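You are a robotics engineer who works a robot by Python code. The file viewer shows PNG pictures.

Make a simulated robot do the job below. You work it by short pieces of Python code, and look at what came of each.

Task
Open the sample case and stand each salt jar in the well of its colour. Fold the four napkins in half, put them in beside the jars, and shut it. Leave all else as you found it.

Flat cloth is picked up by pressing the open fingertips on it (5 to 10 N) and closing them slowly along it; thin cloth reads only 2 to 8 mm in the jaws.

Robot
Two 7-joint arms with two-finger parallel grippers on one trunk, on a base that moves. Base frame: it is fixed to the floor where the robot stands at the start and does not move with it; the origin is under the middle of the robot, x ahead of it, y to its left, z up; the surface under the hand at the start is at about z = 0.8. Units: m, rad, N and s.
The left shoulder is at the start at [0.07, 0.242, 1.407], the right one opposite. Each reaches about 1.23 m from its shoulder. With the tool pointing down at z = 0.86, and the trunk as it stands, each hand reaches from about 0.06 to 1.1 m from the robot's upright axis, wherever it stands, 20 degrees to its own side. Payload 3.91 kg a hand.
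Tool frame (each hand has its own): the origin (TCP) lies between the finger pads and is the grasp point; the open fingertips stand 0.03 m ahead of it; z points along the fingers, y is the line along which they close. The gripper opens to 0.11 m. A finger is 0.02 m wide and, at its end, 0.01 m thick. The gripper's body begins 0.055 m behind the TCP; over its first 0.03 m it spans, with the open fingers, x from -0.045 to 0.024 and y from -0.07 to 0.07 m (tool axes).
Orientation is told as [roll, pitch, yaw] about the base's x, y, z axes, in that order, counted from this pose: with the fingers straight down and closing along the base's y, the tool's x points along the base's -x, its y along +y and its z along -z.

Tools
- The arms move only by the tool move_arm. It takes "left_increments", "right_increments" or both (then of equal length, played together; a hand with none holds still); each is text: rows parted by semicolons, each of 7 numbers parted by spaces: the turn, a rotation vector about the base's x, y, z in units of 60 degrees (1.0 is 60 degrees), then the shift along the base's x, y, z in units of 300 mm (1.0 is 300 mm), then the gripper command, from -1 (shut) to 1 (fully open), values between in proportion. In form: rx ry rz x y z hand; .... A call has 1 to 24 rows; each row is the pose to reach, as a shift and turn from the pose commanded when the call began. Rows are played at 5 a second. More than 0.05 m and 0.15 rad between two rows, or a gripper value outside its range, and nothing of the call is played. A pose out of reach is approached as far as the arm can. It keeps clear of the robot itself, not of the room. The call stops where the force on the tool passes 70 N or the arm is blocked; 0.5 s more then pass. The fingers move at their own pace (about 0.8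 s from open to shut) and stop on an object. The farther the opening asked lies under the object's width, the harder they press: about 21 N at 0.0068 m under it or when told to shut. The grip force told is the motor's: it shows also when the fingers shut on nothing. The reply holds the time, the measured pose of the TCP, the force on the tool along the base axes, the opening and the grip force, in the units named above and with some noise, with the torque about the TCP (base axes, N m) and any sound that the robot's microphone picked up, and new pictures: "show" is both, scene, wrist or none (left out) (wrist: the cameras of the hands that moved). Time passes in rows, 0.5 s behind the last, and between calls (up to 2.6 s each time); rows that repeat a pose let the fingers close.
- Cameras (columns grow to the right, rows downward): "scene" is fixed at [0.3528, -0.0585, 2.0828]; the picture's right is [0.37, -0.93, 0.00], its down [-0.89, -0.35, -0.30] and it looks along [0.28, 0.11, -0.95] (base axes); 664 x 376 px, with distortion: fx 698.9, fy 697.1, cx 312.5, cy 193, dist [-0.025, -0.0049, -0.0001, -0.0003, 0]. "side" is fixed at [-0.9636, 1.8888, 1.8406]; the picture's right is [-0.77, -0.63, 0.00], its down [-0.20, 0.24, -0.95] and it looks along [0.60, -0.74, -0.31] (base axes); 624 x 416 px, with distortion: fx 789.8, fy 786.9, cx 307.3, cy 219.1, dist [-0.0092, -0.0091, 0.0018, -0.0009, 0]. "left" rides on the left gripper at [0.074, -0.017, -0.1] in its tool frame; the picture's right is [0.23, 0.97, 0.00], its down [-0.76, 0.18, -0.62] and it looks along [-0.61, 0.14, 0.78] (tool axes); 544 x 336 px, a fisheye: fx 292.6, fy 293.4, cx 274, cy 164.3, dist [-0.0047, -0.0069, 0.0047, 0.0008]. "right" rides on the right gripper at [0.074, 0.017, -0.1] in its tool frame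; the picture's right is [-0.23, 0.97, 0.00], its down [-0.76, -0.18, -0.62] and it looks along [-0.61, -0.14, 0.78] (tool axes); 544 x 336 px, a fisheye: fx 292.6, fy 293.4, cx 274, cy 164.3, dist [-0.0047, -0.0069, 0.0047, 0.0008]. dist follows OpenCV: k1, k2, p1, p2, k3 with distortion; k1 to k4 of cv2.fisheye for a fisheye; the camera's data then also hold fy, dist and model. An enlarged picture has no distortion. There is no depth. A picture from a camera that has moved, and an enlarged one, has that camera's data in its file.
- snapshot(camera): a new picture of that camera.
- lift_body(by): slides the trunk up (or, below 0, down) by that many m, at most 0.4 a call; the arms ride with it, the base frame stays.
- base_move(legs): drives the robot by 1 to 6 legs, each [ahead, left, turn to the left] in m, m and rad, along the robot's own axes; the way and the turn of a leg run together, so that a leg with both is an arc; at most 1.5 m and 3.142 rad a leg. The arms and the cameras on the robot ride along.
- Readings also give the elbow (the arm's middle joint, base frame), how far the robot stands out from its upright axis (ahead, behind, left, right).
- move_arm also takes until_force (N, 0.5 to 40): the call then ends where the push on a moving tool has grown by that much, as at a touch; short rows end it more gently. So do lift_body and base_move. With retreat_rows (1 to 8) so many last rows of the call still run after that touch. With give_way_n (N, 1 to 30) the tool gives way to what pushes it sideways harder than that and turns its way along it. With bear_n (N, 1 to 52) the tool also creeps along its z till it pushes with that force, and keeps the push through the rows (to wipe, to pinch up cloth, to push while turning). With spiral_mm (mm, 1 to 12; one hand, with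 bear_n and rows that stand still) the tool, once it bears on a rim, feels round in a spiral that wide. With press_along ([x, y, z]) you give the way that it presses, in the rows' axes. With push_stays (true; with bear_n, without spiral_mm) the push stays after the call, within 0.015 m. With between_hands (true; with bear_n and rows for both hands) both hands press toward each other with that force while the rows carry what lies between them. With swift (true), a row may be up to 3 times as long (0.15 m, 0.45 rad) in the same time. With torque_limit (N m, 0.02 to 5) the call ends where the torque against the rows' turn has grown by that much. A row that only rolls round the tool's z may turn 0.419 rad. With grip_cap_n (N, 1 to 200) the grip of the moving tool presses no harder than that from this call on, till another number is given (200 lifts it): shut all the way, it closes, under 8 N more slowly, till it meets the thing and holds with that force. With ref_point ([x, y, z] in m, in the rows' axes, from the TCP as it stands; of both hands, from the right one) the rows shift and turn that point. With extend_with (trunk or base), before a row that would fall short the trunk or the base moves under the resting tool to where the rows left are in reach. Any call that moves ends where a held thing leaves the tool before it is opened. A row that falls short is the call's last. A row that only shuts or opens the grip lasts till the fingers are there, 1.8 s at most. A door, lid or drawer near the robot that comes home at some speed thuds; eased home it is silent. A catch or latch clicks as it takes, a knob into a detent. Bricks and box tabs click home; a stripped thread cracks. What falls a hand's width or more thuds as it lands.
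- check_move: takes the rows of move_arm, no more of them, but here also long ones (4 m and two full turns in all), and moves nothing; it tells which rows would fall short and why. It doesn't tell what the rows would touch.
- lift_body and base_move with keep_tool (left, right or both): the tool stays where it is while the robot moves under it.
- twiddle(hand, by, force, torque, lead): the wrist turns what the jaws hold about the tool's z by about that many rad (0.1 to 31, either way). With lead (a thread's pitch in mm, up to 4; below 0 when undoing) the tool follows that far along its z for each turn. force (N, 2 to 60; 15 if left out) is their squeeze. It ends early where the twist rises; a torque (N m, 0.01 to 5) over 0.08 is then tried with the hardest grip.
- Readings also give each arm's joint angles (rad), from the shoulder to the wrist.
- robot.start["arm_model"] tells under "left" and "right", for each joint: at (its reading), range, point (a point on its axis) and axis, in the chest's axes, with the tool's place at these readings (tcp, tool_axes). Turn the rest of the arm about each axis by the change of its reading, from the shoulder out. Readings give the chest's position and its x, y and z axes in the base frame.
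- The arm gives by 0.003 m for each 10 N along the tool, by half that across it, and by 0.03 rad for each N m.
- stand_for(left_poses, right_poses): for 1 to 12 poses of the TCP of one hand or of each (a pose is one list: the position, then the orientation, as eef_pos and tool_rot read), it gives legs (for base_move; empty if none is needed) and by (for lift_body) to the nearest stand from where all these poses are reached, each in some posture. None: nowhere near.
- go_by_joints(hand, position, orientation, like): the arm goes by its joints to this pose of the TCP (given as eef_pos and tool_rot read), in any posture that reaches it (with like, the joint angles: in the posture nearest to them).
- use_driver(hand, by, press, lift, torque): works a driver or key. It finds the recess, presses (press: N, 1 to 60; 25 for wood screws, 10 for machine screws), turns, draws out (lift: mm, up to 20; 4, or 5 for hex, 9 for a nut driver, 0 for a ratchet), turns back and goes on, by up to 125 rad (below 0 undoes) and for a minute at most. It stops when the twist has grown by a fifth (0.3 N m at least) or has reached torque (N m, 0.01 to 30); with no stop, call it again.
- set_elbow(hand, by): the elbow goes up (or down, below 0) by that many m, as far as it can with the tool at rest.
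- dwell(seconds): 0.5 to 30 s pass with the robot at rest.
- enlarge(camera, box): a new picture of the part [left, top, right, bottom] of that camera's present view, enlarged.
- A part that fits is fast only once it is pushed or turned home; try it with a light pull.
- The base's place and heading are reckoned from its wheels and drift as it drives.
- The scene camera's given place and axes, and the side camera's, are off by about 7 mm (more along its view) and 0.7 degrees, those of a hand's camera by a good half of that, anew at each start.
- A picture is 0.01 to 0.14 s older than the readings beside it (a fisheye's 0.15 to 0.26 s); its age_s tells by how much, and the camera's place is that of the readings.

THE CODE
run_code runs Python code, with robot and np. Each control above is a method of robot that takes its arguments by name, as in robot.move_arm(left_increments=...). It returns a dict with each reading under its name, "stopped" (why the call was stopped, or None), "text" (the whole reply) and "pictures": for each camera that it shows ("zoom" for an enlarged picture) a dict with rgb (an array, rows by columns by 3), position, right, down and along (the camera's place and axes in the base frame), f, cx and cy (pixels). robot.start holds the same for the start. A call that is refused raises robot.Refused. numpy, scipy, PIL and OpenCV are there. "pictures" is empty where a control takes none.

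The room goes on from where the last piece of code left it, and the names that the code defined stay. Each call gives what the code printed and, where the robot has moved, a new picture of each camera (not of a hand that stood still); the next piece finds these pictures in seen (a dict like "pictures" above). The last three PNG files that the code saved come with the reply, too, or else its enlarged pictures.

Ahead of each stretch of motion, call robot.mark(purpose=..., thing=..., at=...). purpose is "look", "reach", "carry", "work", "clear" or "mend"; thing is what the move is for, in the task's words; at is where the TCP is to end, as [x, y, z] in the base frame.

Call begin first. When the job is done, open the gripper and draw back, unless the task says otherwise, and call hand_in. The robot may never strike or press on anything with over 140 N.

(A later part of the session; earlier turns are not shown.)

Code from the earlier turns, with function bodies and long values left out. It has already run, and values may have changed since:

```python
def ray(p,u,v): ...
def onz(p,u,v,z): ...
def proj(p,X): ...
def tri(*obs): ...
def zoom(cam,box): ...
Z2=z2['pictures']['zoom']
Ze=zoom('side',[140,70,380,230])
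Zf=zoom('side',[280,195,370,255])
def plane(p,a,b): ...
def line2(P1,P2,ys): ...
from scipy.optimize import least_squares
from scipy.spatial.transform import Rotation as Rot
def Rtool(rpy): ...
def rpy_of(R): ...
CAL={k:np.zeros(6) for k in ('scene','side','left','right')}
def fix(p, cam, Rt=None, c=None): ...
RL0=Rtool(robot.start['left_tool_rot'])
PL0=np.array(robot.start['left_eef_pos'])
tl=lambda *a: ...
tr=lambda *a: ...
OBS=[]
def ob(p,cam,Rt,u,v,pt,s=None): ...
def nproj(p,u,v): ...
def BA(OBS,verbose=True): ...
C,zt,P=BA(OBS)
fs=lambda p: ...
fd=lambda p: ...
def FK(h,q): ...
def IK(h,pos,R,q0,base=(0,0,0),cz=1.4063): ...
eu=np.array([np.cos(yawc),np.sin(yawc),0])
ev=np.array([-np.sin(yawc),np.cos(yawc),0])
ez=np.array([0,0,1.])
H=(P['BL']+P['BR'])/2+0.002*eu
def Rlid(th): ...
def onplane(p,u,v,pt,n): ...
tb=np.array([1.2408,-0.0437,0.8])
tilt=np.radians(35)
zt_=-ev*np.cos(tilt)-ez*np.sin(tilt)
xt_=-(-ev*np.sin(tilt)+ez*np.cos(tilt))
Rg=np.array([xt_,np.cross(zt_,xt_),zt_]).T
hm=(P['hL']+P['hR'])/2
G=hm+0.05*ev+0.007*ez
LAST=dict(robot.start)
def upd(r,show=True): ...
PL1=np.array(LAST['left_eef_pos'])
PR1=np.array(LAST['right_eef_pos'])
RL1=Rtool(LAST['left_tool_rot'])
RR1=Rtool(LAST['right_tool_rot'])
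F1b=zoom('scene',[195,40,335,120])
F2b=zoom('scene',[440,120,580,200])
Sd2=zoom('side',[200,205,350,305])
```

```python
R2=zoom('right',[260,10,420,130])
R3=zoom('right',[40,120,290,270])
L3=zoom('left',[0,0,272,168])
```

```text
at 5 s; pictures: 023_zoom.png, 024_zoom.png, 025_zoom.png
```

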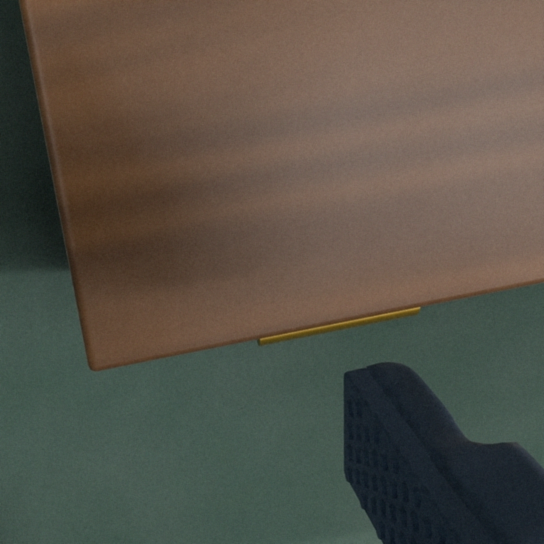

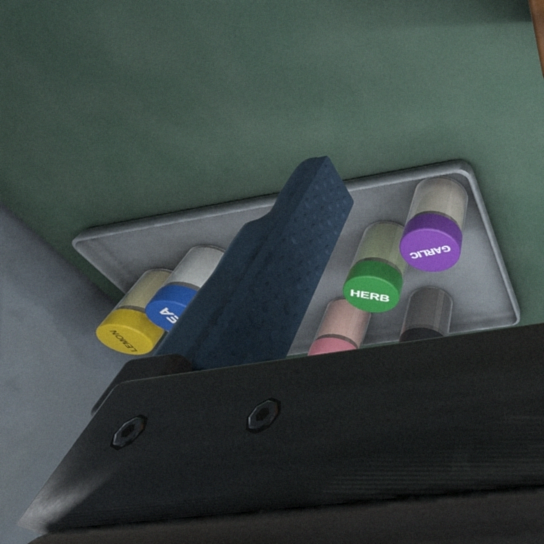

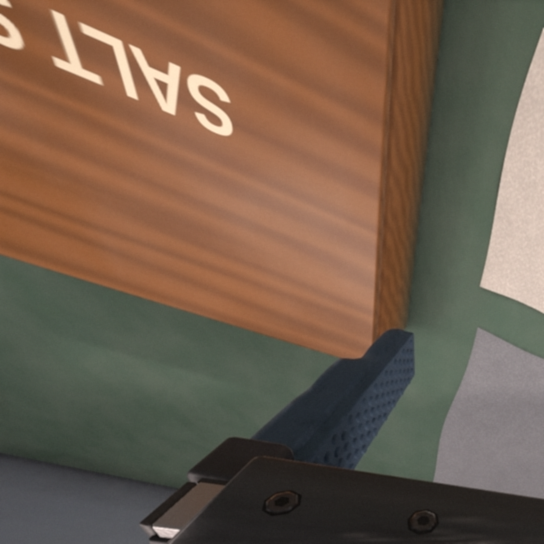

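```python
N_OLD=len(OBS)
tl1=lambda *a:PL1+RL1@np.array(a); tr1=lambda *a:PR1+RR1@np.array(a)
ob(F1b,'scene',None,376,264,tl1(.01,-.06,.03));ob(F1b,'scene',None,73,158,tl1(.01,.06,.03));ob(F2b,'scene',None,219,222,tr1(.01,.06,.03))
ob(Sd2,'side',None,348,58,tr1(.01,.065,.03));ob(Sd2,'side',None,334,55,tr1(-.01,.065,.03),.001)
ob(Sd2,'side',None,42,220,'BL');ob(Sd2,'side',None,281,322,'FL');ob(Sd2,'side',None,376,123,'BR');ob(Sd2,'side',None,46,311,'TBLb')
ob(R2,'right',RR1,91,369,'BR');ob(R2,'right',RR1,259,342,'hg1');ob(R2,'right',RR1,420,311,'hg2')
ob(F2b,'scene',None,208,234,'hg1');ob(F2b,'scene',None,112,188,'hg2');ob(F2b,'scene',None,310,290,'BR')
ob(R2,'right',RR1,345,374,tr1(.01,.055,.03),.008);ob(R2,'right',RR1,346,476,tr1(-.01,.055,.03),.008)
ob(R3,'right',RR1,327,156,tr1(.01,-.055,.03),.008);ob(R3,'right',RR1,354,201,tr1(-.01,-.055,.03),.008)
ob(L3,'left',RL1,481,287,'Tw2');ob(L3,'left',RL1,478,327,'Tg3');ob(L3,'left',RL1,370,363,'BL',.005)
for n,a,b in (('garlic',(446,186),(372,91)),('herb',(527,183),(392,72)),('lava',(554,96),(331,55)),('rock',(646,143),(392,38)),('chilli',(610,245),(461,58))):
    ob(Z2,'scene',None,*a,'J'+n);ob(Sd2,'side',None,*b,'J'+n)
ob(R3,'right',RR1,431,250,'Jgarlic');ob(R3,'right',RR1,371,294,'Jherb')
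def BA(OBS,verbose=True):
    names=sorted({o[5] for o in OBS if isinstance(o[5],str)})
    X0={}
    for n in names:
        L=[(o[0],o[3],o[4]) for o in OBS if isinstance(o[5],str) and o[5]==n]
        X0[n]=P[n] if n in P else (onz(*L[0],0.8) if (n[0]=='T' or len(L)<2) else tri(*L)[0])
    cams=list(CAL); rays=[ray(o[0],o[3],o[4]) for o in OBS]
    O=np.array([r[0] for r in rays]);D=np.array([r[1] for r in rays]);Bs=np.array([np.eye(3) if o[2] is None else o[2] for o in OBS])
    ci=np.array([cams.index(o[1]) for o in OBS]);sg=np.array([o[6] for o in OBS])
    pi=np.array([names.index(o[5]) if isinstance(o[5],str) else -1 for o in OBS]);XK=np.array([np.zeros(3) if isinstance(o[5],str) else o[5] for o in OBS])
    old=np.arange(len(OBS))<N_OLD;oldcam=old&(ci>=2);oldpt=old&(pi<0);Tm=np.array([n[0]=='T' for n in names])
    pr=np.array([[.006]*3+[.009]*3]*2+[[.0033]*3+[.005]*3]*2)
    def res(x):
        C=x[:24].reshape(4,6);zt=x[24];T=x[25:28];Pm=x[28:].reshape(-1,3)
        o2=O+np.einsum('nij,nj->ni',Bs,C[ci,:3]);d2=D+np.cross(np.einsum('nij,nj->ni',Bs,C[ci,3:]),D)
        w=np.array([0,0,T[2]]);t=np.array([T[0],T[1],0])
        o2[oldcam]+=t+np.cross(w,o2[oldcam]);d2[oldcam]+=np.cross(w,d2[oldcam])
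        X=np.where(pi[:,None]>=0,Pm[pi],XK);X[oldpt]+=t+np.cross(w,X[oldpt])
        e=X-o2;e/=np.linalg.norm(e,axis=1)[:,None]
        return np.concatenate([(np.cross(e,d2)/sg[:,None]).ravel(),(C/pr).ravel(),T/.005,(Pm[Tm,2]-zt)/.001])
    x=np.concatenate([np.zeros(24),[.8],np.zeros(3)]+[X0[n] for n in names])
    s=least_squares(res,x,loss='soft_l1');x=s.x
    C={c:x[6*i:6*i+6] for i,c in enumerate(cams)};Pn={n:x[28+3*i:31+3*i] for i,n in enumerate(names)}
    r=res(x)[:3*len(OBS)].reshape(-1,3)
    if verbose:
        print('zt',x[24],'T',x[25:28]);[print(c,C[c]) for c in cams]
        print('big',[(i,o[1],o[5] if isinstance(o[5],str) else 'tip',round(float(np.linalg.norm(e)),1)) for i,(o,e) in enumerate(zip(OBS,r)) if np.linalg.norm(e)>2])
    return C,x[24],Pn
C,zt,P=BA(OBS);CAL.update(C)
for n in P: print(n,P[n])
```

```text
zt 0.7996785451822541 T [-0.0018  0.0004  0.0034]
scene [ 0.0038  0.0033 -0.0117  0.0065 -0.0026 -0.0067]
side [-0.0021 -0.0015  0.0008 -0.0038 -0.0016  0.0027]
left [-0.0041  0.0009  0.0065  0.0009 -0.0088 -0.0032]
right [ 0.0011  0.0038  0.006  -0.0005  0.0005 -0.0042]
big [(41, 'left', 'To3', 6.5)]
BL [0.9047 0.1362 0.8809]
BR [ 0.8555 -0.229   0.8806]
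FL [0.6006 0.1777 0.8832]
FR [ 0.5496 -0.1859  0.8823]
Jchilli [ 0.949  -0.4697  0.8637]
Jgarlic [ 0.9518 -0.3381  0.862 ]
Jherb [ 0.9773 -0.3979  0.8615]
Jlava [ 1.0582 -0.4002  0.8618]
Jrock [ 1.0438 -0.4774  0.8632]
TBLb [0.9051 0.1364 0.7997]
TFLb [0.5998 0.1782 0.8   ]
Tg1 [1.1698 0.412  0.7997]
Tg2 [1.1354 0.1646 0.7998]
Tg3 [0.8904 0.2051 0.7996]
Tg4 [0.9264 0.4519 0.7997]
To1 [0.9272 0.734  0.7995]
To2 [0.8897 0.4901 0.7998]
To3 [0.6429 0.5321 0.8005]
To4 [0.6821 0.7747 0.7997]
Tp1 [1.2076 0.6971 0.7997]
Tp2 [1.1803 0.4502 0.7997]
Tp3 [0.93   0.4915 0.7995]
Tp4 [0.9667 0.7353 0.7996]
Tw1 [0.8887 0.4476 0.7996]
Tw2 [0.8525 0.204  0.7994]
Tw3 [0.6026 0.2441 0.7996]
Tw4 [0.6413 0.4888 0.7995]
hL [0.6087 0.0454 0.8832]
hM [ 0.6043 -0.0089  0.9153]
hR [ 0.5935 -0.064   0.8827]
hg1 [ 0.8652 -0.1861  0.8764]
hg2 [ 0.8708 -0.1458  0.8763]
at 5 s; pictures: none, as the robot has not moved
```

```python
CMD={h:[np.array(LAST[h+'_eef_pos']),Rtool(LAST[h+'_tool_rot']),0.11] for h in('left','right')}
def meas(h): return np.array(LAST[h+'_eef_pos']),Rtool(LAST[h+'_tool_rot'])
def sync(h): CMD[h][0],CMD[h][1]=meas(h)
def slerp(Ra,Rb,s): return Rot.from_rotvec(Rot.from_matrix(Rb@Ra.T).as_rotvec()*s).as_matrix()@Ra
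def ang(Ra,Rb): return Rot.from_matrix(Rb@Ra.T).magnitude()
def mix(a,b,s): return [a[0]+(b[0]-a[0])*s,slerp(a[1],b[1],s),a[2]+(b[2]-a[2])*s]
def dense(start,wps,blend=0.03):
    W=[start]+[[np.array(w[0],float),w[1],w[2]] for w in wps];out=[W[0]];prev=W[0]
    for i in range(1,len(W)):
        if i<len(W)-1 and blend>0:
            la=np.linalg.norm(W[i][0]-W[i-1][0]);lb=np.linalg.norm(W[i+1][0]-W[i][0])
            a=mix(W[i],W[i-1],min(.45,blend/max(la,1e-6)));b=mix(W[i],W[i+1],min(.45,blend/max(lb,1e-6)))
            out+=[mix(prev,a,s) for s in np.linspace(0,1,21)[1:]]
            out+=[mix(mix(a,W[i],s),mix(W[i],b,s),s) for s in np.linspace(0,1,13)[1:]];prev=b
        else:
            out+=[mix(prev,W[i],s) for s in np.linspace(0,1,21)[1:]];prev=W[i]
    return out
def timed(D,n=None,v=0.042,w=0.13,ein=2,eout=3):
    c=np.concatenate([[0],np.cumsum([max(np.linalg.norm(b[0]-a[0])/v,ang(a[1],b[1])/w,abs(b[2]-a[2])/0.03,1e-9) for a,b in zip(D,D[1:])])])
    def prof(n):
        k=np.arange(n)+.5;return np.minimum(1,np.minimum((k+.25)/(ein+.25),(n-k+.1)/(eout+.1)))
    if n is None:
        n=1
        while prof(n).sum()<c[-1]: n+=1
    s=np.cumsum(prof(n));s=s/s[-1]*c[-1];out=[]
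    for x in s:
        i=min(max(np.searchsorted(c,x)-1,0),len(D)-2);out.append(mix(D[i],D[i+1],min(1,(x-c[i])/(c[i+1]-c[i]))))
    return out
def path(h,wps,blend=0.03,start=None,**k): return timed(dense(start or CMD[h],wps,blend),**k)
def rows(h,poses):
    p0,Rr,_=CMD[h]
    return '; '.join(' '.join('%.5f'%x for x in [*(Rot.from_matrix(R@Rr.T).as_rotvec()/np.radians(60)),*((p-p0)/0.3),np.clip(g/0.055-1,-1,1)]) for p,R,g in poses)
def kw(left,right):
    if left and right:
        n=max(len(left),len(right));left=left+[left[-1]]*(n-len(left));right=right+[right[-1]]*(n-len(right))
    return {h+'_increments':rows(h,p) for h,p in(('left',left),('right',right)) if p}
def check(left=None,right=None):
    print(len(left or []),len(right or []),robot.check_move(**kw(left,right))['text'])
def brief(r,hs):
    print('t',r['t'],'stopped:',r['stopped'])
    for h in hs: print(' ',h,'pos',r[h+'_eef_pos'],'rot',r[h+'_tool_rot'],'F',r[h+'_force'],'T',r[h+'_ft_torque'],'w',r[h+'_grip_width'],'gf',r[h+'_grip_force'],'\n    q',r[h+'_joint angles'],'elbow',r[h+'_elbow'])
    std=('t:','left_','right_','trunk travel','robot x','stands out','chest ')
    for l in r['text'].split('\n'):
        if not l.startswith(std): print('  >',l)
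def go(left=None,right=None,quiet=False,**k):
    r=upd(robot.move_arm(**kw(left,right),**k),False);hs=[h for h,p in(('left',left),('right',right)) if p]
    for h,p in(('left',left),('right',right)):
        if p:
            CMD[h]=[p[-1][0].copy(),p[-1][1].copy(),p[-1][2]]
            if r['stopped'] or any(x in k for x in('give_way_n','bear_n')) or np.linalg.norm(meas(h)[0]-p[-1][0])>0.004: sync(h)
    if not quiet or r['stopped']: brief(r,hs)
    return r
def Rdown(yaw,pitch=0,roll=0): return Rot.from_euler('z',yaw).as_matrix()@Rtool([roll,pitch,0])
yawc=np.radians(-7.85);eu=np.array([np.cos(yawc),np.sin(yawc),0]);ev=np.array([-np.sin(yawc),np.cos(yawc),0])
H=(P['BL']+P['BR'])/2+0.002*eu;H[2]=0.875
zt_=-ev*np.cos(tilt)-ez*np.sin(tilt); xt_=-(-ev*np.sin(tilt)+ez*np.cos(tilt)); Rg=np.array([xt_,np.cross(zt_,xt_),zt_]).T
hm=(P['hL']+P['hR'])/2;hm[2]=0.915
G=hm+0.05*ev+0.007*ez
pl=path('left',[(G-0.06*Rg[:,2],Rg,0.045)])
pr=path('right',[([0.94,-0.45,0.97],Rdown(yawc),0.07)],n=len(pl))
check(pl,pr)
```

```text
17 17 every row is in reach
at 5 s; pictures: scene, side
```

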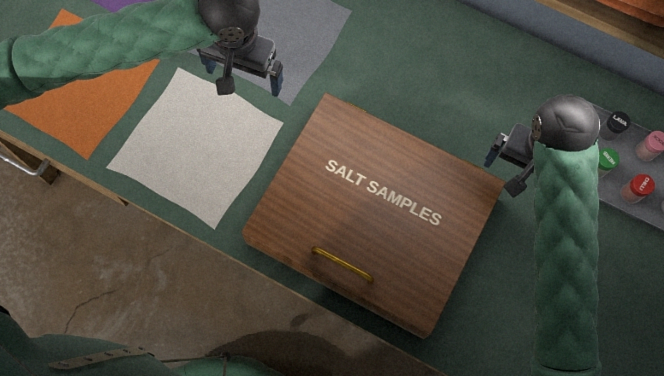

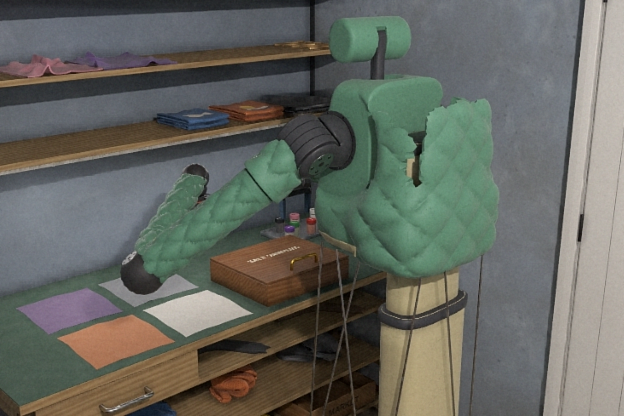

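```python
robot.mark(purpose='reach',thing='handle of the sample case',at=G.tolist())
r=go(pl,pr)
```

```text
t 9.6 stopped: None
  left pos [0.6136, 0.0892, 0.957] rot [-0.002, -0.958, -1.709] F [0.5, -0.1, 0.3] T [0.02, 0.04, -0.08] w 0.0449 gf 0.0 
    q [0.447, 0.831, -1.124, 2.264, 1.175, -0.759, -0.541] elbow [0.492, 0.727, 1.062]
  right pos [0.9387, -0.4495, 0.9713] rot [0.0, -0.005, -0.133] F [0.1, -0.3, 0.0] T [0.04, 0.02, -0.01] w 0.0709 gf 0.0 
    q [0.668, 0.777, -0.56, 1.436, 0.932, -1.716, 0.302] elbow [0.435, -0.502, 1.113]
  > left joints allow a turn about the tool's z of: [5.061, -4.014]
  > right joints allow a turn about the tool's z of: [3.84, -3.316]
at 10 s; pictures: scene, right, left, side
```

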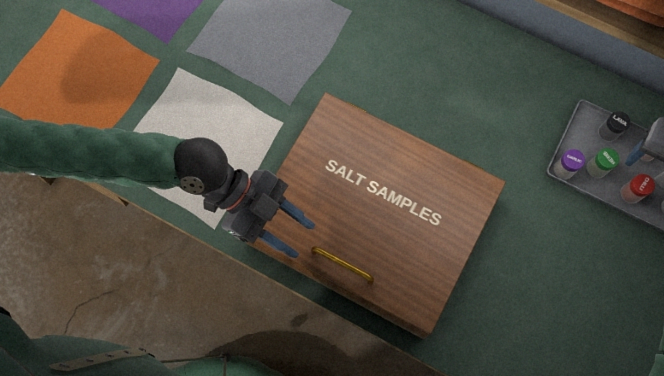

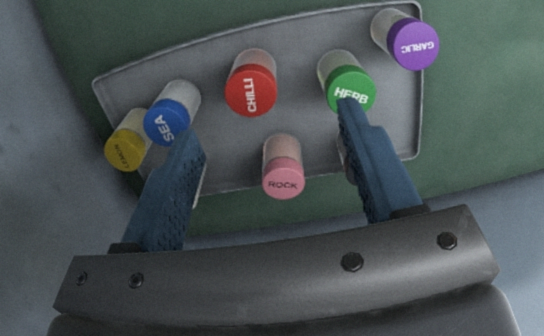

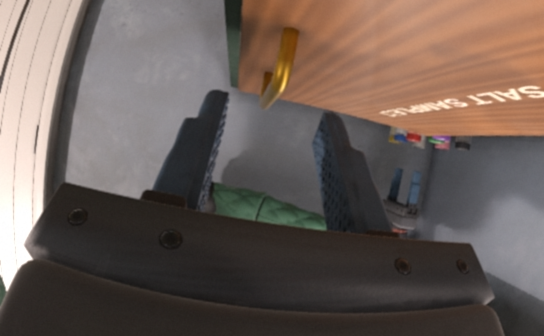

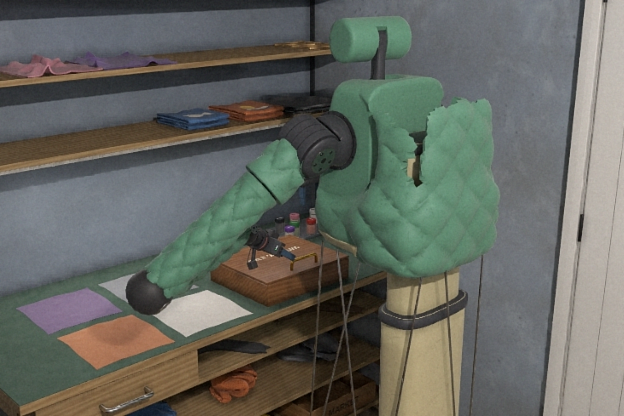

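```python
PL2,RL2=meas('left');PR2,RR2=meas('right')
L4=zoom('left',[190,0,370,150])
F4=zoom('scene',[260,195,390,295])
R4=zoom('right',[90,0,450,220])
print(proj(fix(L4,'left',RL2),P['hL']),proj(fix(L4,'left',RL2),P['hR']),proj(fix(L4,'left',RL2),P['FR']))
for a in (-.01,.01):
  for b in (-.0225,.0225): print(a,b,proj(fs(F4),PL2+RL2@np.array([a,b,.03])),proj(fix(L4,'left',RL2),PL2+RL2@np.array([a,b,.03])))
for n in P:
    if n[0]=='J': print(n,proj(fix(R4,'right',RR2),P[n]))
```

```text
[302.4428 162.1036] [242.3717 289.5259] [163.3237 337.3775]
-0.01 -0.0225 [236.6051 217.0565] [130.0536 442.4602]
-0.01 0.0225 [286.5532 130.0138] [355.0046 487.6936]
0.01 -0.0225 [214.8603 213.0629] [145.1909 346.9812]
0.01 0.0225 [264.2941 127.3419] [389.3536 400.628 ]
Jchilli [251.7208 278.4557]
Jgarlic [465.2589 205.8974]
Jherb [369.5432 278.7153]
Jlava [386.4105 368.1064]
Jrock [289.517  381.9744]
at 10 s; pictures: 030_zoom.png, 031_zoom.png, 032_zoom.png
```

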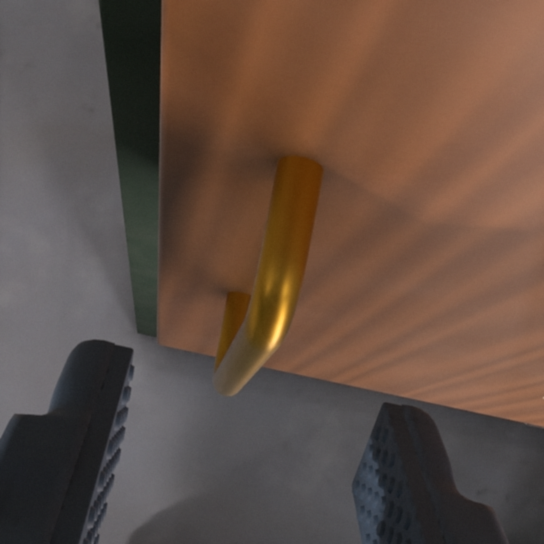

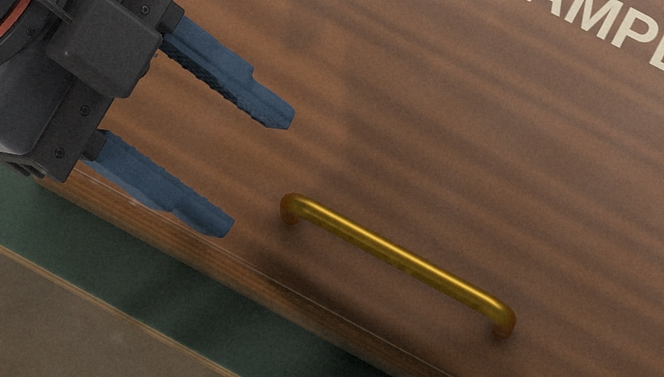

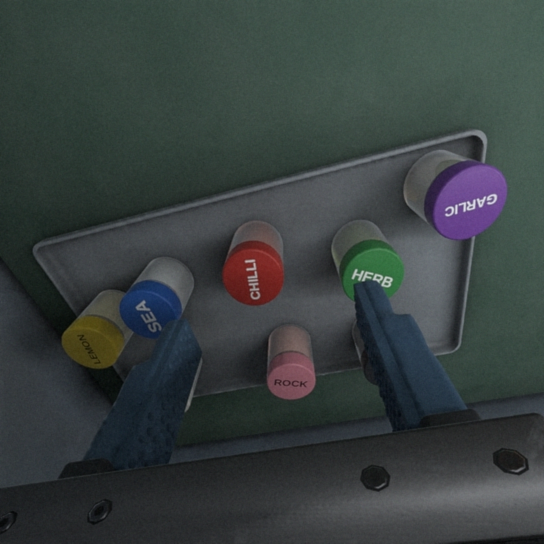

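```python
ob(L4,'left',RL2,300,163,'hL',.004);ob(L4,'left',RL2,238,294,'hR');ob(L4,'left',RL2,158,345,'FR')
ob(L4,'left',RL2,133,349,PL2+RL2@np.array([.01,-.0235,.03]),.005);ob(L4,'left',RL2,384,403,PL2+RL2@np.array([.01,.0235,.03]),.005)
ob(F4,'scene',None,235,220,PL2+RL2@np.array([-.01,-.0235,.03]));ob(F4,'scene',None,287,129,PL2+RL2@np.array([-.01,.0235,.03]))
for n,uv in dict(garlic=(472,204),herb=(372,277),chilli=(254,278),rock=(291,382)).items(): ob(R4,'right',RR2,*uv,'J'+n)
ob(R4,'right',RR2,149,313,'Jsea');ob(R4,'right',RR2,92,348,'Jlemon');ob(R3,'right',RR1,125,337,'Jlemon')
del OBS[41];N_OLD-=1
OBS=[o for o in OBS if not(isinstance(o[5],str) and o[5]=='Jsea')]
C,zt,P=BA(OBS);CAL.update(C)
for n in P:
    if n[0]!='T': print(n,P[n])
H=(P['BL']+P['BR'])/2+0.002*eu;H[2]=0.875
hm=(P['hL']+P['hR'])/2;hm[2]=0.915
G2=hm+0.05*ev+0.007*ez;print('G',G,G2,'H',H)
if np.linalg.norm(G2-G)<0.004:
    G=G2
    robot.mark(purpose='reach',thing='handle of the sample case',at=G.tolist())
    pl=path('left',[(G,Rg,0.035)],v=0.025)
    pl+=[[G,Rg,0.0]]*2
    r=go(pl)
```

```text
zt 0.7997379381217328 T [-0.0016  0.0002  0.0037]
scene [ 0.0072  0.0014 -0.0117  0.0078 -0.0001 -0.0053]
side [-0.003  -0.0015  0.0008 -0.0048 -0.0008  0.0034]
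left [-0.0039  0.0017  0.005  -0.0001 -0.0028 -0.0018]
right [ 0.0011  0.0035  0.0063 -0.0004  0.0003 -0.0074]
big []
BL [0.904  0.1365 0.8807]
BR [ 0.8554 -0.2288  0.8808]
FL [0.6005 0.1776 0.8833]
FR [ 0.5492 -0.1856  0.8844]
Jchilli [ 0.9487 -0.4681  0.8648]
Jgarlic [ 0.9503 -0.3361  0.8646]
Jherb [ 0.976  -0.3963  0.8627]
Jlava [ 1.0572 -0.3987  0.8627]
Jlemon [ 0.9602 -0.6091  0.8594]
Jrock [ 1.0428 -0.4756  0.8646]
hL [0.6092 0.0453 0.8826]
hM [ 0.6045 -0.009   0.9156]
hR [ 0.5935 -0.064   0.8832]
hg1 [ 0.8661 -0.1859  0.8741]
hg2 [ 0.8712 -0.1455  0.8749]
G [0.6079 0.0402 0.922 ] [0.6082 0.0402 0.922 ] H [ 0.8817 -0.0464  0.875 ]
t 11.9 stopped: None
  left pos [0.6086, 0.0403, 0.9232] rot [-0.002, -0.963, -1.705] F [4.5, -2.3, 1.1] T [-0.01, 0.0, 0.08] w 0.0099 gf 20.7 
    q [0.428, 0.723, -1.157, 2.189, 1.084, -0.759, -0.513] elbow [0.495, 0.682, 1.023]
  > left joints allow a turn about the tool's z of: [5.061, -4.014]
at 12 s; pictures: scene, left, side
```

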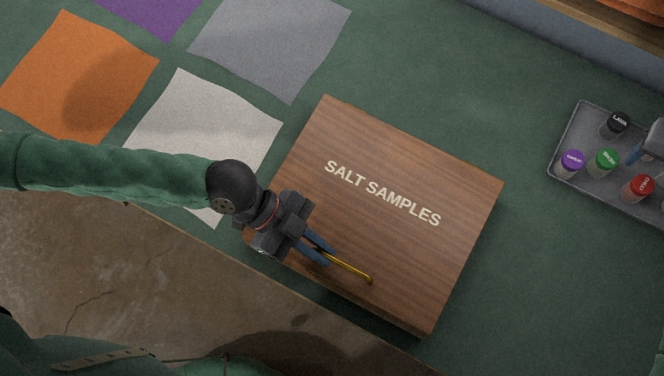

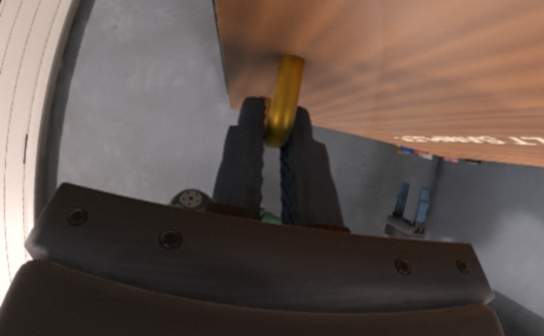

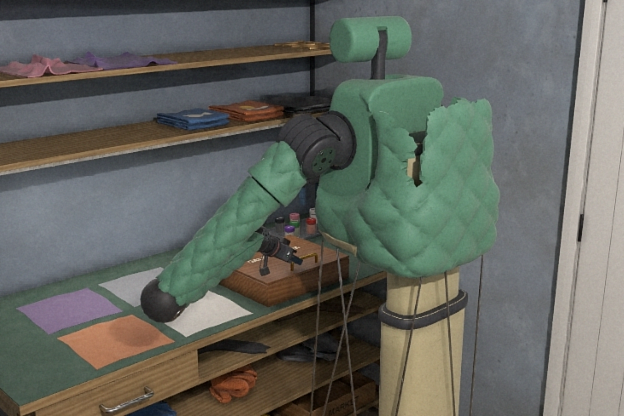

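```python
G=G+0.0007*eu
def arc(a,b,step=5.5,ein=2,eout=3,g=0.0):
    D=[[H+Rlid(t)@(G-H),Rlid(t)@Rg,g] for t in np.radians(np.linspace(a,b,60))]
    return timed(D,w=np.radians(step),ein=ein,eout=eout)
def lidF(r,th):
    F=np.array(r['left_force']);Rl=Rlid(np.radians(th));return dict(tang=round(F@(Rl@ez),1),rad=round(F@(Rl@-eu),1),lat=round(F@ev,1))
check(arc(0,105,7))
robot.mark(purpose='work',thing='lid of the sample case',at=(H+Rlid(np.radians(100))@(G-H)).tolist())
r=go(arc(0,5,2.5,1,0),until_force=16);print(lidF(r,5))
if not r['stopped'] and np.linalg.norm(r['left_force'])<10:
    r=go(arc(5,55));print(lidF(r,55))
```

```text
18 0 every row is in reach
t 13.4 stopped: None
  left pos [0.6136, 0.0395, 0.9468] rot [-0.15, -0.955, -1.581] F [4.0, -1.2, -4.0] T [-0.02, 0.06, -0.1] w 0.0099 gf 21.3 
    q [0.464, 0.719, -1.141, 2.203, 1.166, -0.813, -0.457] elbow [0.509, 0.679, 1.03]
  > left joints allow a turn about the tool's z of: [5.411, -4.014]
{'tang': np.float64(-3.6), 'rad': np.float64(-4.5), 'lat': np.float64(-0.6)}
t 16.3 stopped: None
  left pos [0.7659, 0.0202, 1.1338] rot [-1.187, -0.483, -0.85] F [1.0, 4.2, -4.6] T [0.11, -0.04, 0.1] w 0.0099 gf 21.0 
    q [0.777, 0.565, -0.958, 1.897, 2.047, -1.229, -0.068] elbow [0.641, 0.596, 1.085]
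  > left joints allow a turn about the tool's z of: [2.967, -3.665]
{'tang': np.float64(-2.3), 'rad': np.float64(-4.0), 'lat': np.float64(4.3)}
at 16 s; pictures: scene, left, side
```

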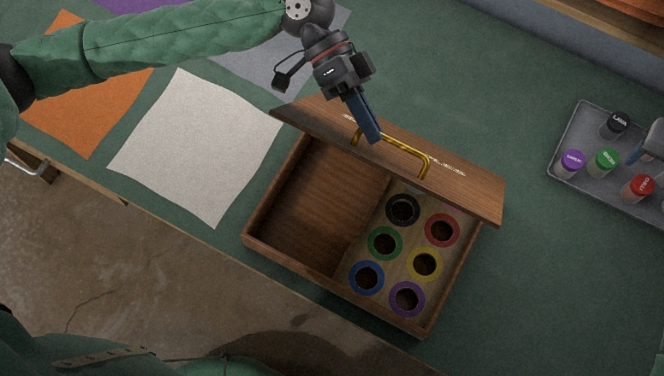

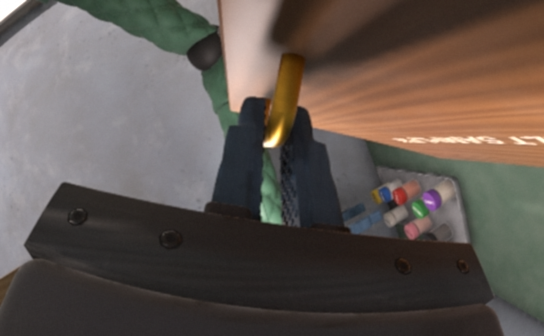

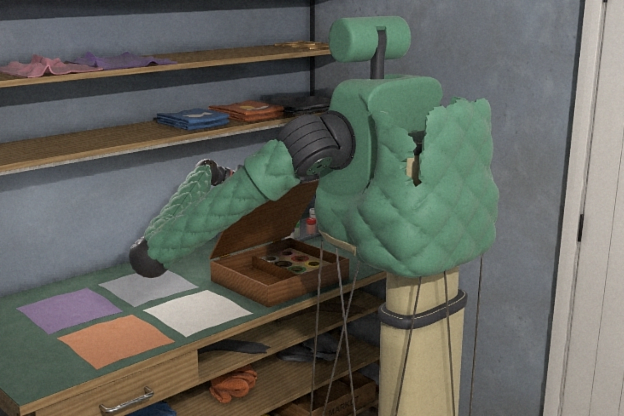

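```python
def lid_angle():
    p=meas('left')[0]-H;g=G-H
    return np.degrees(np.arctan2(p[2],-p@eu)-np.arctan2(g[2],-g@eu))
r=go(arc(55,90,eout=1));print(lidF(r,90),lid_angle())
if not r['stopped'] and np.linalg.norm(r['left_force'])<12:
    r=go(arc(90,112,2.0,0,0),until_force=5);th=lid_angle();print(th,lidF(r,th))
```

```text
t 18.4 stopped: None
  left pos [0.9337, -0.0044, 1.1569] rot [-1.569, -0.002, -0.756] F [-0.3, 0.7, -8.2] T [0.0, -0.12, -0.27] w 0.0099 gf 21.1 
    q [0.904, 0.367, -0.925, 1.363, 2.431, -1.484, 0.161] elbow [0.701, 0.49, 1.106]
  > left joints allow a turn about the tool's z of: [3.316, -3.142]
{'tang': np.float64(-0.4), 'rad': np.float64(-8.2), 'lat': np.float64(0.7)} 89.7635946346384
t 21.4 stopped: stopped in row 7 (left hand): the force on the tool changed by as much as was asked; the commanded pose now lies on the row's line, as far along as the tool got
  left pos [0.9845, -0.0123, 1.144] rot [-1.677, 0.15, -0.763] F [-0.3, -1.8, -4.2] T [-0.04, -0.13, -0.23] w 0.0099 gf 21.3 
    q [0.937, 0.291, -0.925, 1.155, 2.519, -1.564, 0.232] elbow [0.715, 0.4489, 1.114]
  > left joints allow a turn about the tool's z of: [3.491, -2.967]
  > stopped in row 7 (left hand): the force on the tool changed by as much as was asked; the commanded pose now lies on the row's line, as far along as the tool got
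100.4030023957007 {'tang': np.float64(0.7), 'rad': np.float64(-4.1), 'lat': np.float64(-1.8)}
at 21 s; pictures: scene, left, side
```

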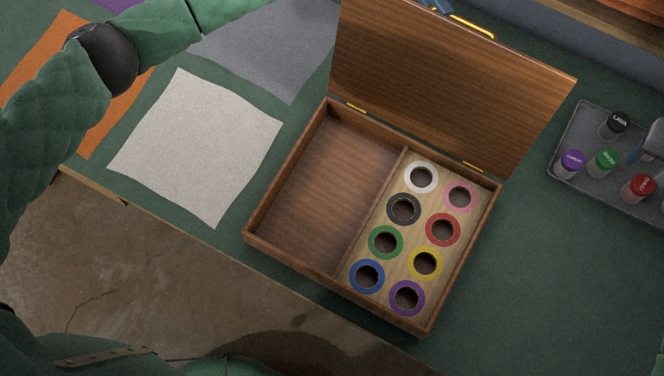

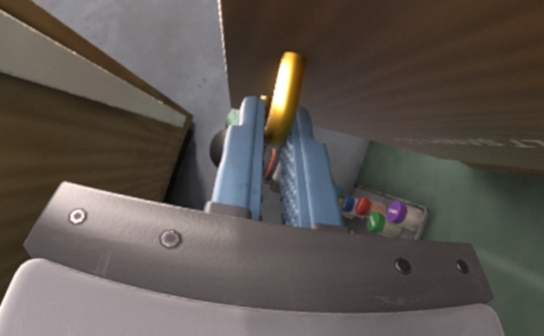

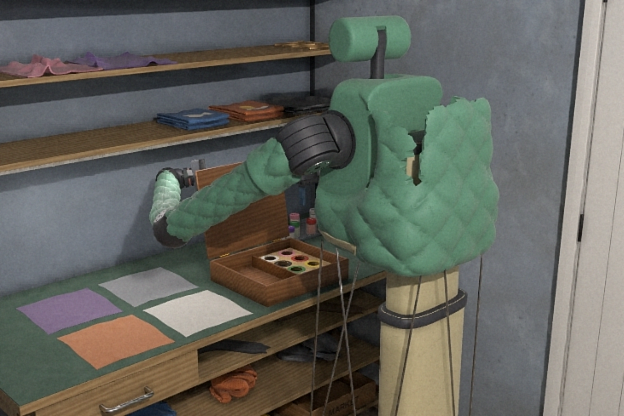

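```python
r=go(arc(100.4,112,1.5,0,0),until_force=4);th=lid_angle();print(th,lidF(r,th))
```

```text
t 22.4 stopped: stopped in row 2 (left hand): the force on the tool changed by as much as was asked; the commanded pose now lies on the row's line, as far along as the tool got
  left pos [0.9859, -0.0124, 1.1436] rot [-1.688, 0.164, -0.756] F [-0.2, -2.3, -3.5] T [-0.06, -0.12, -0.17] w 0.0099 gf 20.8 
    q [0.932, 0.291, -0.918, 1.155, 2.52, -1.557, 0.244] elbow [0.714, 0.449, 1.112]
  > left joints allow a turn about the tool's z of: [3.491, -2.967]
  > stopped in row 2 (left hand): the force on the tool changed by as much as was asked; the commanded pose now lies on the row's line, as far along as the tool got
100.69399703773496 {'tang': np.float64(0.8), 'rad': np.float64(-3.4), 'lat': np.float64(-2.3)}
at 22 s; pictures: scene, side
```

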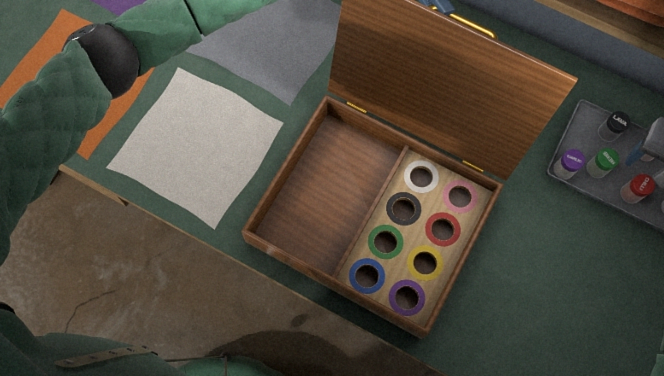

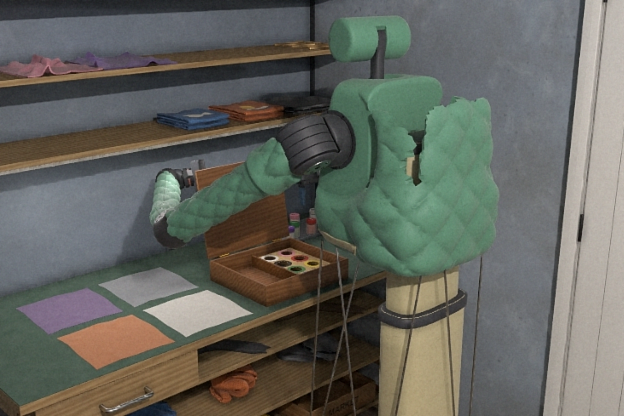

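```python
GRAB_OPEN=[meas('left')[0].copy(),meas('left')[1].copy()]
W1=zoom('scene',[230,90,520,345])
W2=zoom('scene',[335,150,495,325])
W3=zoom('side',[200,215,360,315])
```

```text
at 22 s; pictures: 044_zoom.png, 045_zoom.png, 046_zoom.png
```

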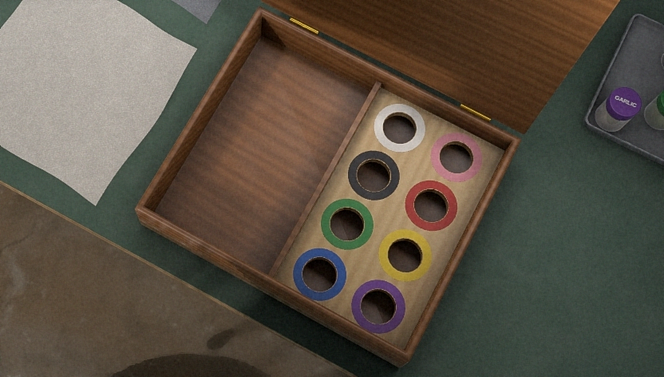

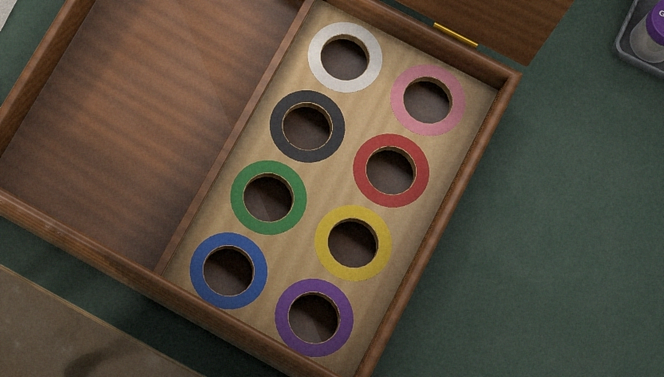

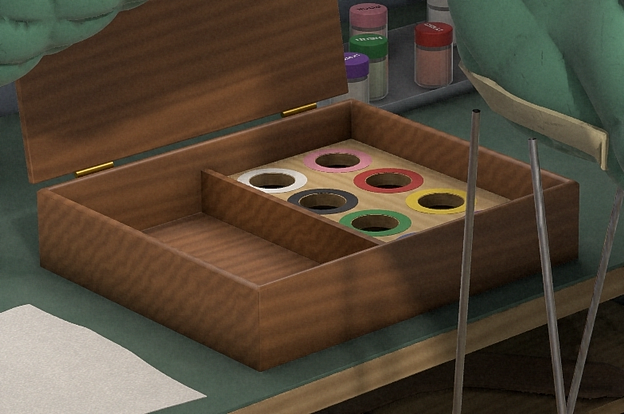

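```python
wu=dict(white=(345,57),pink=(428,99),black=(307.5,126),red=(391,170.5),green=(268.5,197.5),yellow=(353,242.5),blue=(229,270.5),purple=(314,317.5))
ws=dict(white=(272,180.5),pink=(338,160.5),black=(323,201),red=(389,180.5),green=(375,222),yellow=(441,201))
for n in ws: print(n,tri((fs(W2),*wu[n]),(fd(W3),*ws[n])))
rim={}
for n,a,b in (('FL',(135,208),(260,286)),('BL',(257,8),(38,190)),('BR',(521,136),(353,98)),('FR',(406,358),(579,181))):
    rim[n],e=tri((fs(W1),*a),(fd(W3),*b));print(n,rim[n],e)
print('divider back top',tri((fs(W1),378,83),(fd(W3),207,170)))
print('floor at divider back',tri((fs(W1),371,89),(fd(W3),202,211)))
print('floor BL',onz(fs(W1),262,36,0.81))
print('table FL',onz(fd(W3),261,371,0.8))
for a,b in (((320,57),(369,57)),((204,270),(254,270))): print('hole d',np.linalg.norm(onz(fs(W2),*a,0.84)-onz(fs(W2),*b,0.84)))
print('cap d',np.linalg.norm(onz(fs(Z2),422,187,0.864)-onz(fs(Z2),471,187,0.864)))
```

```text
white (array([ 0.8276, -0.0849,  0.8353]), [0.0, 0.0])
pink (array([ 0.8164, -0.1642,  0.8352]), [0.0005, 0.0005])
black (array([ 0.7563, -0.0747,  0.8356]), [0.0, 0.0])
red (array([ 0.7445, -0.1537,  0.8354]), [0.0, 0.0])
green (array([ 0.6849, -0.064 ,  0.8363]), [0.0005, 0.0005])
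yellow (array([ 0.6737, -0.1431,  0.8357]), [0.0002, 0.0002])
FL [0.6012 0.1803 0.8756] [0.0001, 0.0001]
BL [0.9025 0.1382 0.8727] [0.0005, 0.0005]
BR [ 0.8546 -0.228   0.8723] [0.0023, 0.0023]
FR [ 0.5484 -0.1802  0.8748] [0.0013, 0.0013]
divider back top (array([ 0.8689, -0.0404,  0.8488]), [0.001, 0.001])
floor at divider back (array([ 0.8727, -0.0348,  0.8097]), [0.0023, 0.0023])
floor BL [0.8944 0.1272 0.81  ]
table FL [0.6019 0.1796 0.8   ]
hole d 0.042541797447549115
hole d 0.04156204842722264
cap d 0.038494203861014535
at 22 s; pictures: none, as the robot has not moved
```

```python
cc=(rim['FL']+rim['FR']+rim['BL']+rim['BR'])/4
def uvz(X): X=np.array(X)-H;return np.array([X@eu,X@ev,X[2]+H[2]])
def xyz(u,v,z): return np.array([H[0],H[1],0])+u*eu+v*ev+z*ez
Bc=np.array([eu,ev,ez]).T
LID=[100.5]
def boxes():
    Rl=Rlid(np.radians(LID[0]))
    return {'lid':(H+Rl@(-0.157*eu+0.004*ez),Rl@Bc,np.array([.157,.185,.005])),
     'shelf':(xyz(.075+.2,0.3,1.295),Bc,np.array([.2,1.2,.02])),
     'wall':(xyz(.47,0,1.2),Bc,np.array([.1,2,1])),
     'table':(xyz(0,.2,.7),Bc,np.array([.36,.9,.1])),
     'caseL':(xyz(-.157,.18,.837),Bc,np.array([.155,.005,.037])),'caseR':(xyz(-.157,-.18,.837),Bc,np.array([.155,.005,.037])),
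     'caseF':(xyz(-.306,0,.837),Bc,np.array([.005,.185,.037])),'caseB':(xyz(-.007,0,.837),Bc,np.array([.005,.185,.037]))}
def toolpts(h,g):
    L=[]
    for s in(-1,1):
        for x in(-.01,.01):
            L+=[(x,s*g/2,.03,0),(x,s*(g/2+.011),.03,0),(x,s*(g/2+.017),.008,0),(x,s*(g/2+.02),-.025,0),(x,s*(g/2+.022),-.05,0)]
    for x in(-.045,-.01,.024):
        for y in(-.07,-.035,0,.035,.07):
            for z in(-.055,-.085,-.11): L.append((x,y if z>-.1 else y*.85,z,0))
    L+=[(.082,-.019 if h=='left' else .019,-.11,.024),(0,0,-.14,.045),(0,0,-.19,.055)]
    return np.array(L)
def clear(h,poses,skip=()):
    B=boxes();best={}
    for i,(p,R,g) in enumerate(poses):
        T=toolpts(h,g);X=p+T[:,:3]@R.T
        for n,(c,Rb,hs) in B.items():
            if n in skip: continue
            q=np.abs((X-c)@Rb)-hs;d=(np.linalg.norm(np.maximum(q,0),axis=1)+np.minimum(q.max(1),0)-T[:,3]);k=d.argmin()
            if n not in best or d[k]<best[n][0]: best[n]=(round(float(d[k]),3),i,T[k,:3].round(3).tolist())
    print(h,{n:v for n,v in best.items() if v[0]<0.05})
for n in('w1','w2','w3','w4','g1','g2','g3','g4','o1','o2','o3','o4','p1','p2','p3','p4'): print(n,uvz(P['T'+n]))
p0,Rn=meas('left')
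yawn=np.radians(-9.0)
wmid=(P['Tw2']+P['Tw3'])/2
park=wmid+np.array([0.002,0.015,0.13])
W=[(p0-0.004*Rn[:,2],Rn,0.04),(p0-0.055*Rn[:,2],Rn,0.04),(xyz(.13,.29,1.07),slerp(Rn,Rdown(yawn),.15),0.04),(xyz(-.02,.33,.98),slerp(Rn,Rdown(yawn),.6),0.04),(park,Rdown(yawn),0.04)]
pl=[[p0,Rn,0.04]]+path('left',W[1:],start=[p0,Rn,0.04],blend=0.05,v=.045,w=.14)
clear('left',pl);check(pl)
```

```text
w1 [-0.0621  0.4914  0.7998]
w2 [-0.0648  0.2447  0.7995]
w3 [-0.3165  0.2496  0.7997]
w4 [-0.3119  0.4974  0.7996]
g1 [0.2211 0.4944 0.7997]
g2 [0.2211 0.2443 0.7999]
g3 [-0.0274  0.2509  0.7997]
g4 [-0.0251  0.5003  0.7997]
o1 [-0.0629  0.7799  0.7996]
o2 [-0.067   0.5337  0.7999]
o3 [-0.3157  0.539   0.7999]
o4 [-0.3115  0.7865  0.7997]
p1 [0.2187 0.7821 0.7997]
p2 [0.2261 0.5337 0.7997]
p3 [-0.0273  0.5405  0.7996]
p4 [-0.0241  0.7867  0.7997]
left {'lid': (0.011, 0, [0.082, -0.019, -0.11])}
20 0 every row is in reach
at 22 s; pictures: scene, side
```

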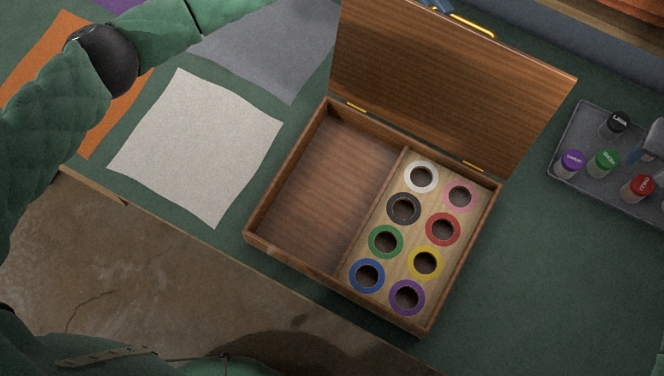

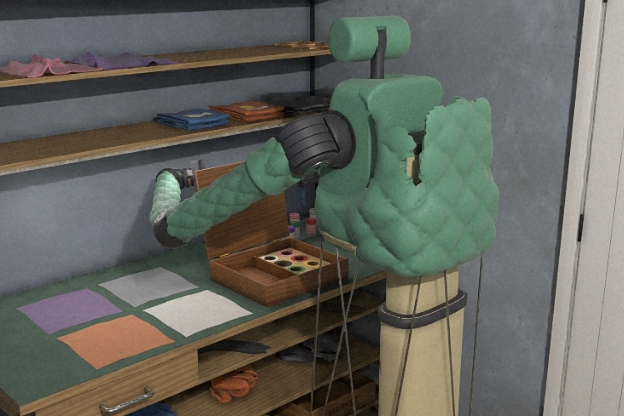

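```python
robot.mark(purpose='clear',thing='lid of the sample case',at=park.tolist())
r=go(pl)
W2b=zoom('scene',[335,150,495,325])
W1b=zoom('scene',[230,90,520,345])
```

```text
t 27.2 stopped: None
  left pos [0.7289, 0.2408, 0.9305] rot [-0.007, -0.005, -0.142] F [0.0, 0.3, -0.2] T [-0.05, 0.0, -0.01] w 0.0399 gf 0.0 
    q [0.897, 0.876, -1.421, 2.176, 0.998, -1.494, 1.264] elbow [0.606, 0.729, 1.178]
  > left joints allow a turn about the tool's z of: [4.538, -2.269]
at 27 s; pictures: scene, left, side, 050_zoom.png, 051_zoom.png
```

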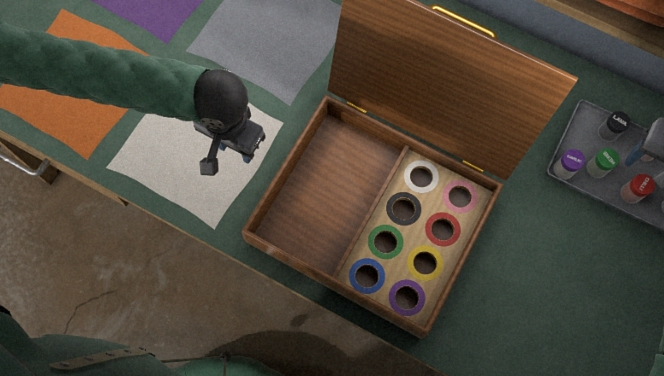

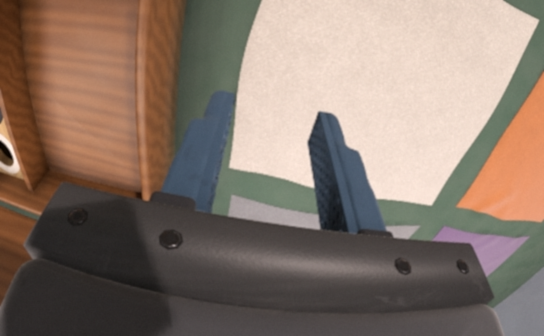

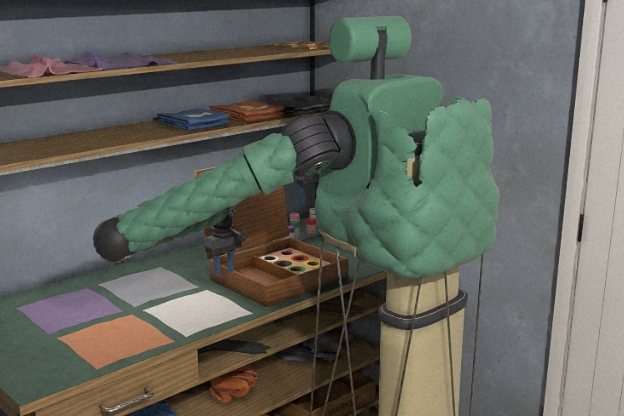

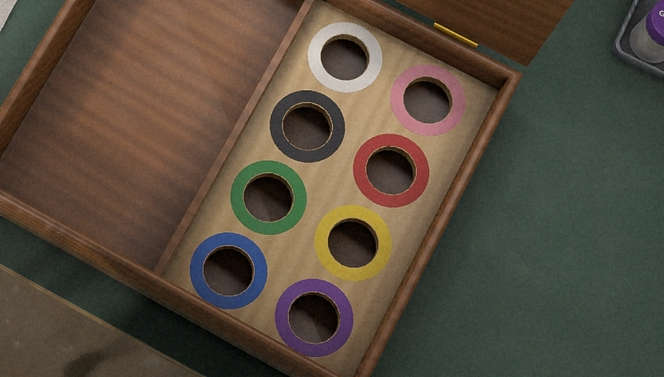

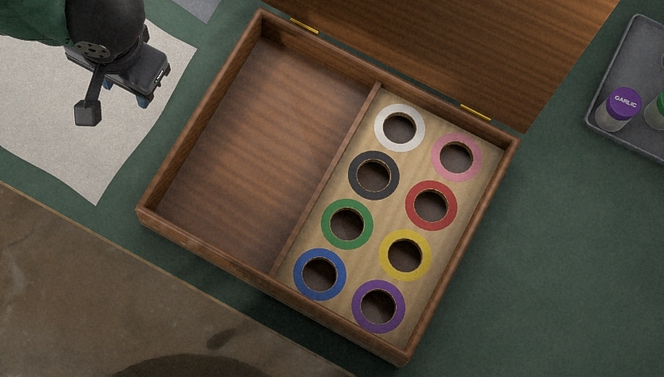

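```python
from scipy.ndimage import map_coordinates, gaussian_filter
def projN(p,X):
    X=np.asarray(X,float)-np.array(p['position'])
    x,y,z=X@p['right'],X@p['down'],X@p['along'];a,b=x/z,y/z
    m=p.get('model');f=p['f'];fy=p.get('fy',f)
    if m=='fisheye':
        k=p['dist'];r=np.hypot(x,y)+1e-12;t=np.arctan2(r,z);td=t*(1+k[0]*t**2+k[1]*t**4+k[2]*t**6+k[3]*t**8);a,b=x/r*td,y/r*td
    elif m=='radial':
        k=p['dist'];r2=a*a+b*b;s=1+k[0]*r2+k[1]*r2**2;a,b=a*s+2*k[2]*a*b+k[3]*(r2+2*a*a),b*s+k[2]*(r2+2*b*b)+2*k[3]*a*b
    return np.stack([f*a+p['cx'],fy*b+p['cy']],-1)
def samp(p,X,sig=0.7):
    uv=projN(p,X);im=gaussian_filter(p['rgb'].astype(float),(sig,sig,0))
    return np.stack([map_coordinates(im[...,c],[uv[...,1],uv[...,0]],order=1,cval=np.nan) for c in range(3)],-1)
def fitcircle(p,c,r0,dr=0.003,angs=None,fixr=False,it=2):
    c=np.array(c,float);A=np.radians(np.arange(0,360,5)) if angs is None else np.radians(angs)
    for _ in range(it):
        rs=r0+np.linspace(-dr,dr,41);dirs=np.stack([np.cos(A),np.sin(A),0*A],-1)
        S=samp(p,c+dirs[:,None]*rs[None,:,None]);g=np.linalg.norm(S[:,2:]-S[:,:-2],axis=-1);ok=~np.isnan(g).any(1)
        g=gaussian_filter(np.nan_to_num(g),(0,1.2));pts=(c+dirs*rs[1+g.argmax(1)][:,None])[ok]
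        s=least_squares(lambda x:(np.hypot(*(pts[:,:2]-x[:2]).T)-(r0 if fixr else x[2]))/.0002,[c[0],c[1],r0],loss='cauchy')
        c[:2]=s.x[:2];r0=r0 if fixr else s.x[2];dr=max(dr*.6,.0015)
    return c,round(r0,4),round(float(np.mean(np.abs(s.fun)<2)),2)
ZP=0.8357
WELL={}
for n in wu:
    c,rr,q=fitcircle(fs(W2b),onz(fs(W2b),*wu[n],ZP),0.0315);WELL[n]=c;print(n,c,uvz(c),rr,q,fitcircle(fs(W2b),c,0.021,.002)[1:])
J1=zoom('scene',[545,95,664,225])
J2=zoom('side',[262,200,332,247])
J3=zoom('right',[190,30,400,215])
```

```text
white [ 0.8277 -0.0845  0.8357] [-0.0483 -0.0451  0.8357] 0.0324 0.97 (np.float64(0.0212), 0.97)
pink [ 0.8163 -0.1638  0.8357] [-0.0488 -0.1252  0.8357] 0.0326 0.6 (np.float64(0.021), 0.94)
black [ 0.7563 -0.0741  0.8357] [-0.1204 -0.0446  0.8357] 0.0324 1.0 (np.float64(0.0207), 0.68)
red [ 0.7447 -0.1533  0.8357] [-0.1211 -0.1246  0.8357] 0.0324 0.96 (np.float64(0.0208), 0.97)
green [ 0.685  -0.0638  0.8357] [-0.1924 -0.0441  0.8357] 0.0324 0.99 (np.float64(0.0208), 0.9)
yellow [ 0.6736 -0.143   0.8357] [-0.1929 -0.1241  0.8357] 0.0324 0.97 (np.float64(0.0211), 0.97)
blue [ 0.6138 -0.0534  0.8357] [-0.2644 -0.0436  0.8357] 0.0324 0.94 (np.float64(0.0208), 0.93)
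purple [ 0.6022 -0.1326  0.8357] [-0.2651 -0.1236  0.8357] 0.0324 0.89 (np.float64(0.0208), 0.94)
at 27 s; pictures: 053_zoom.png, 054_zoom.png, 055_zoom.png
```

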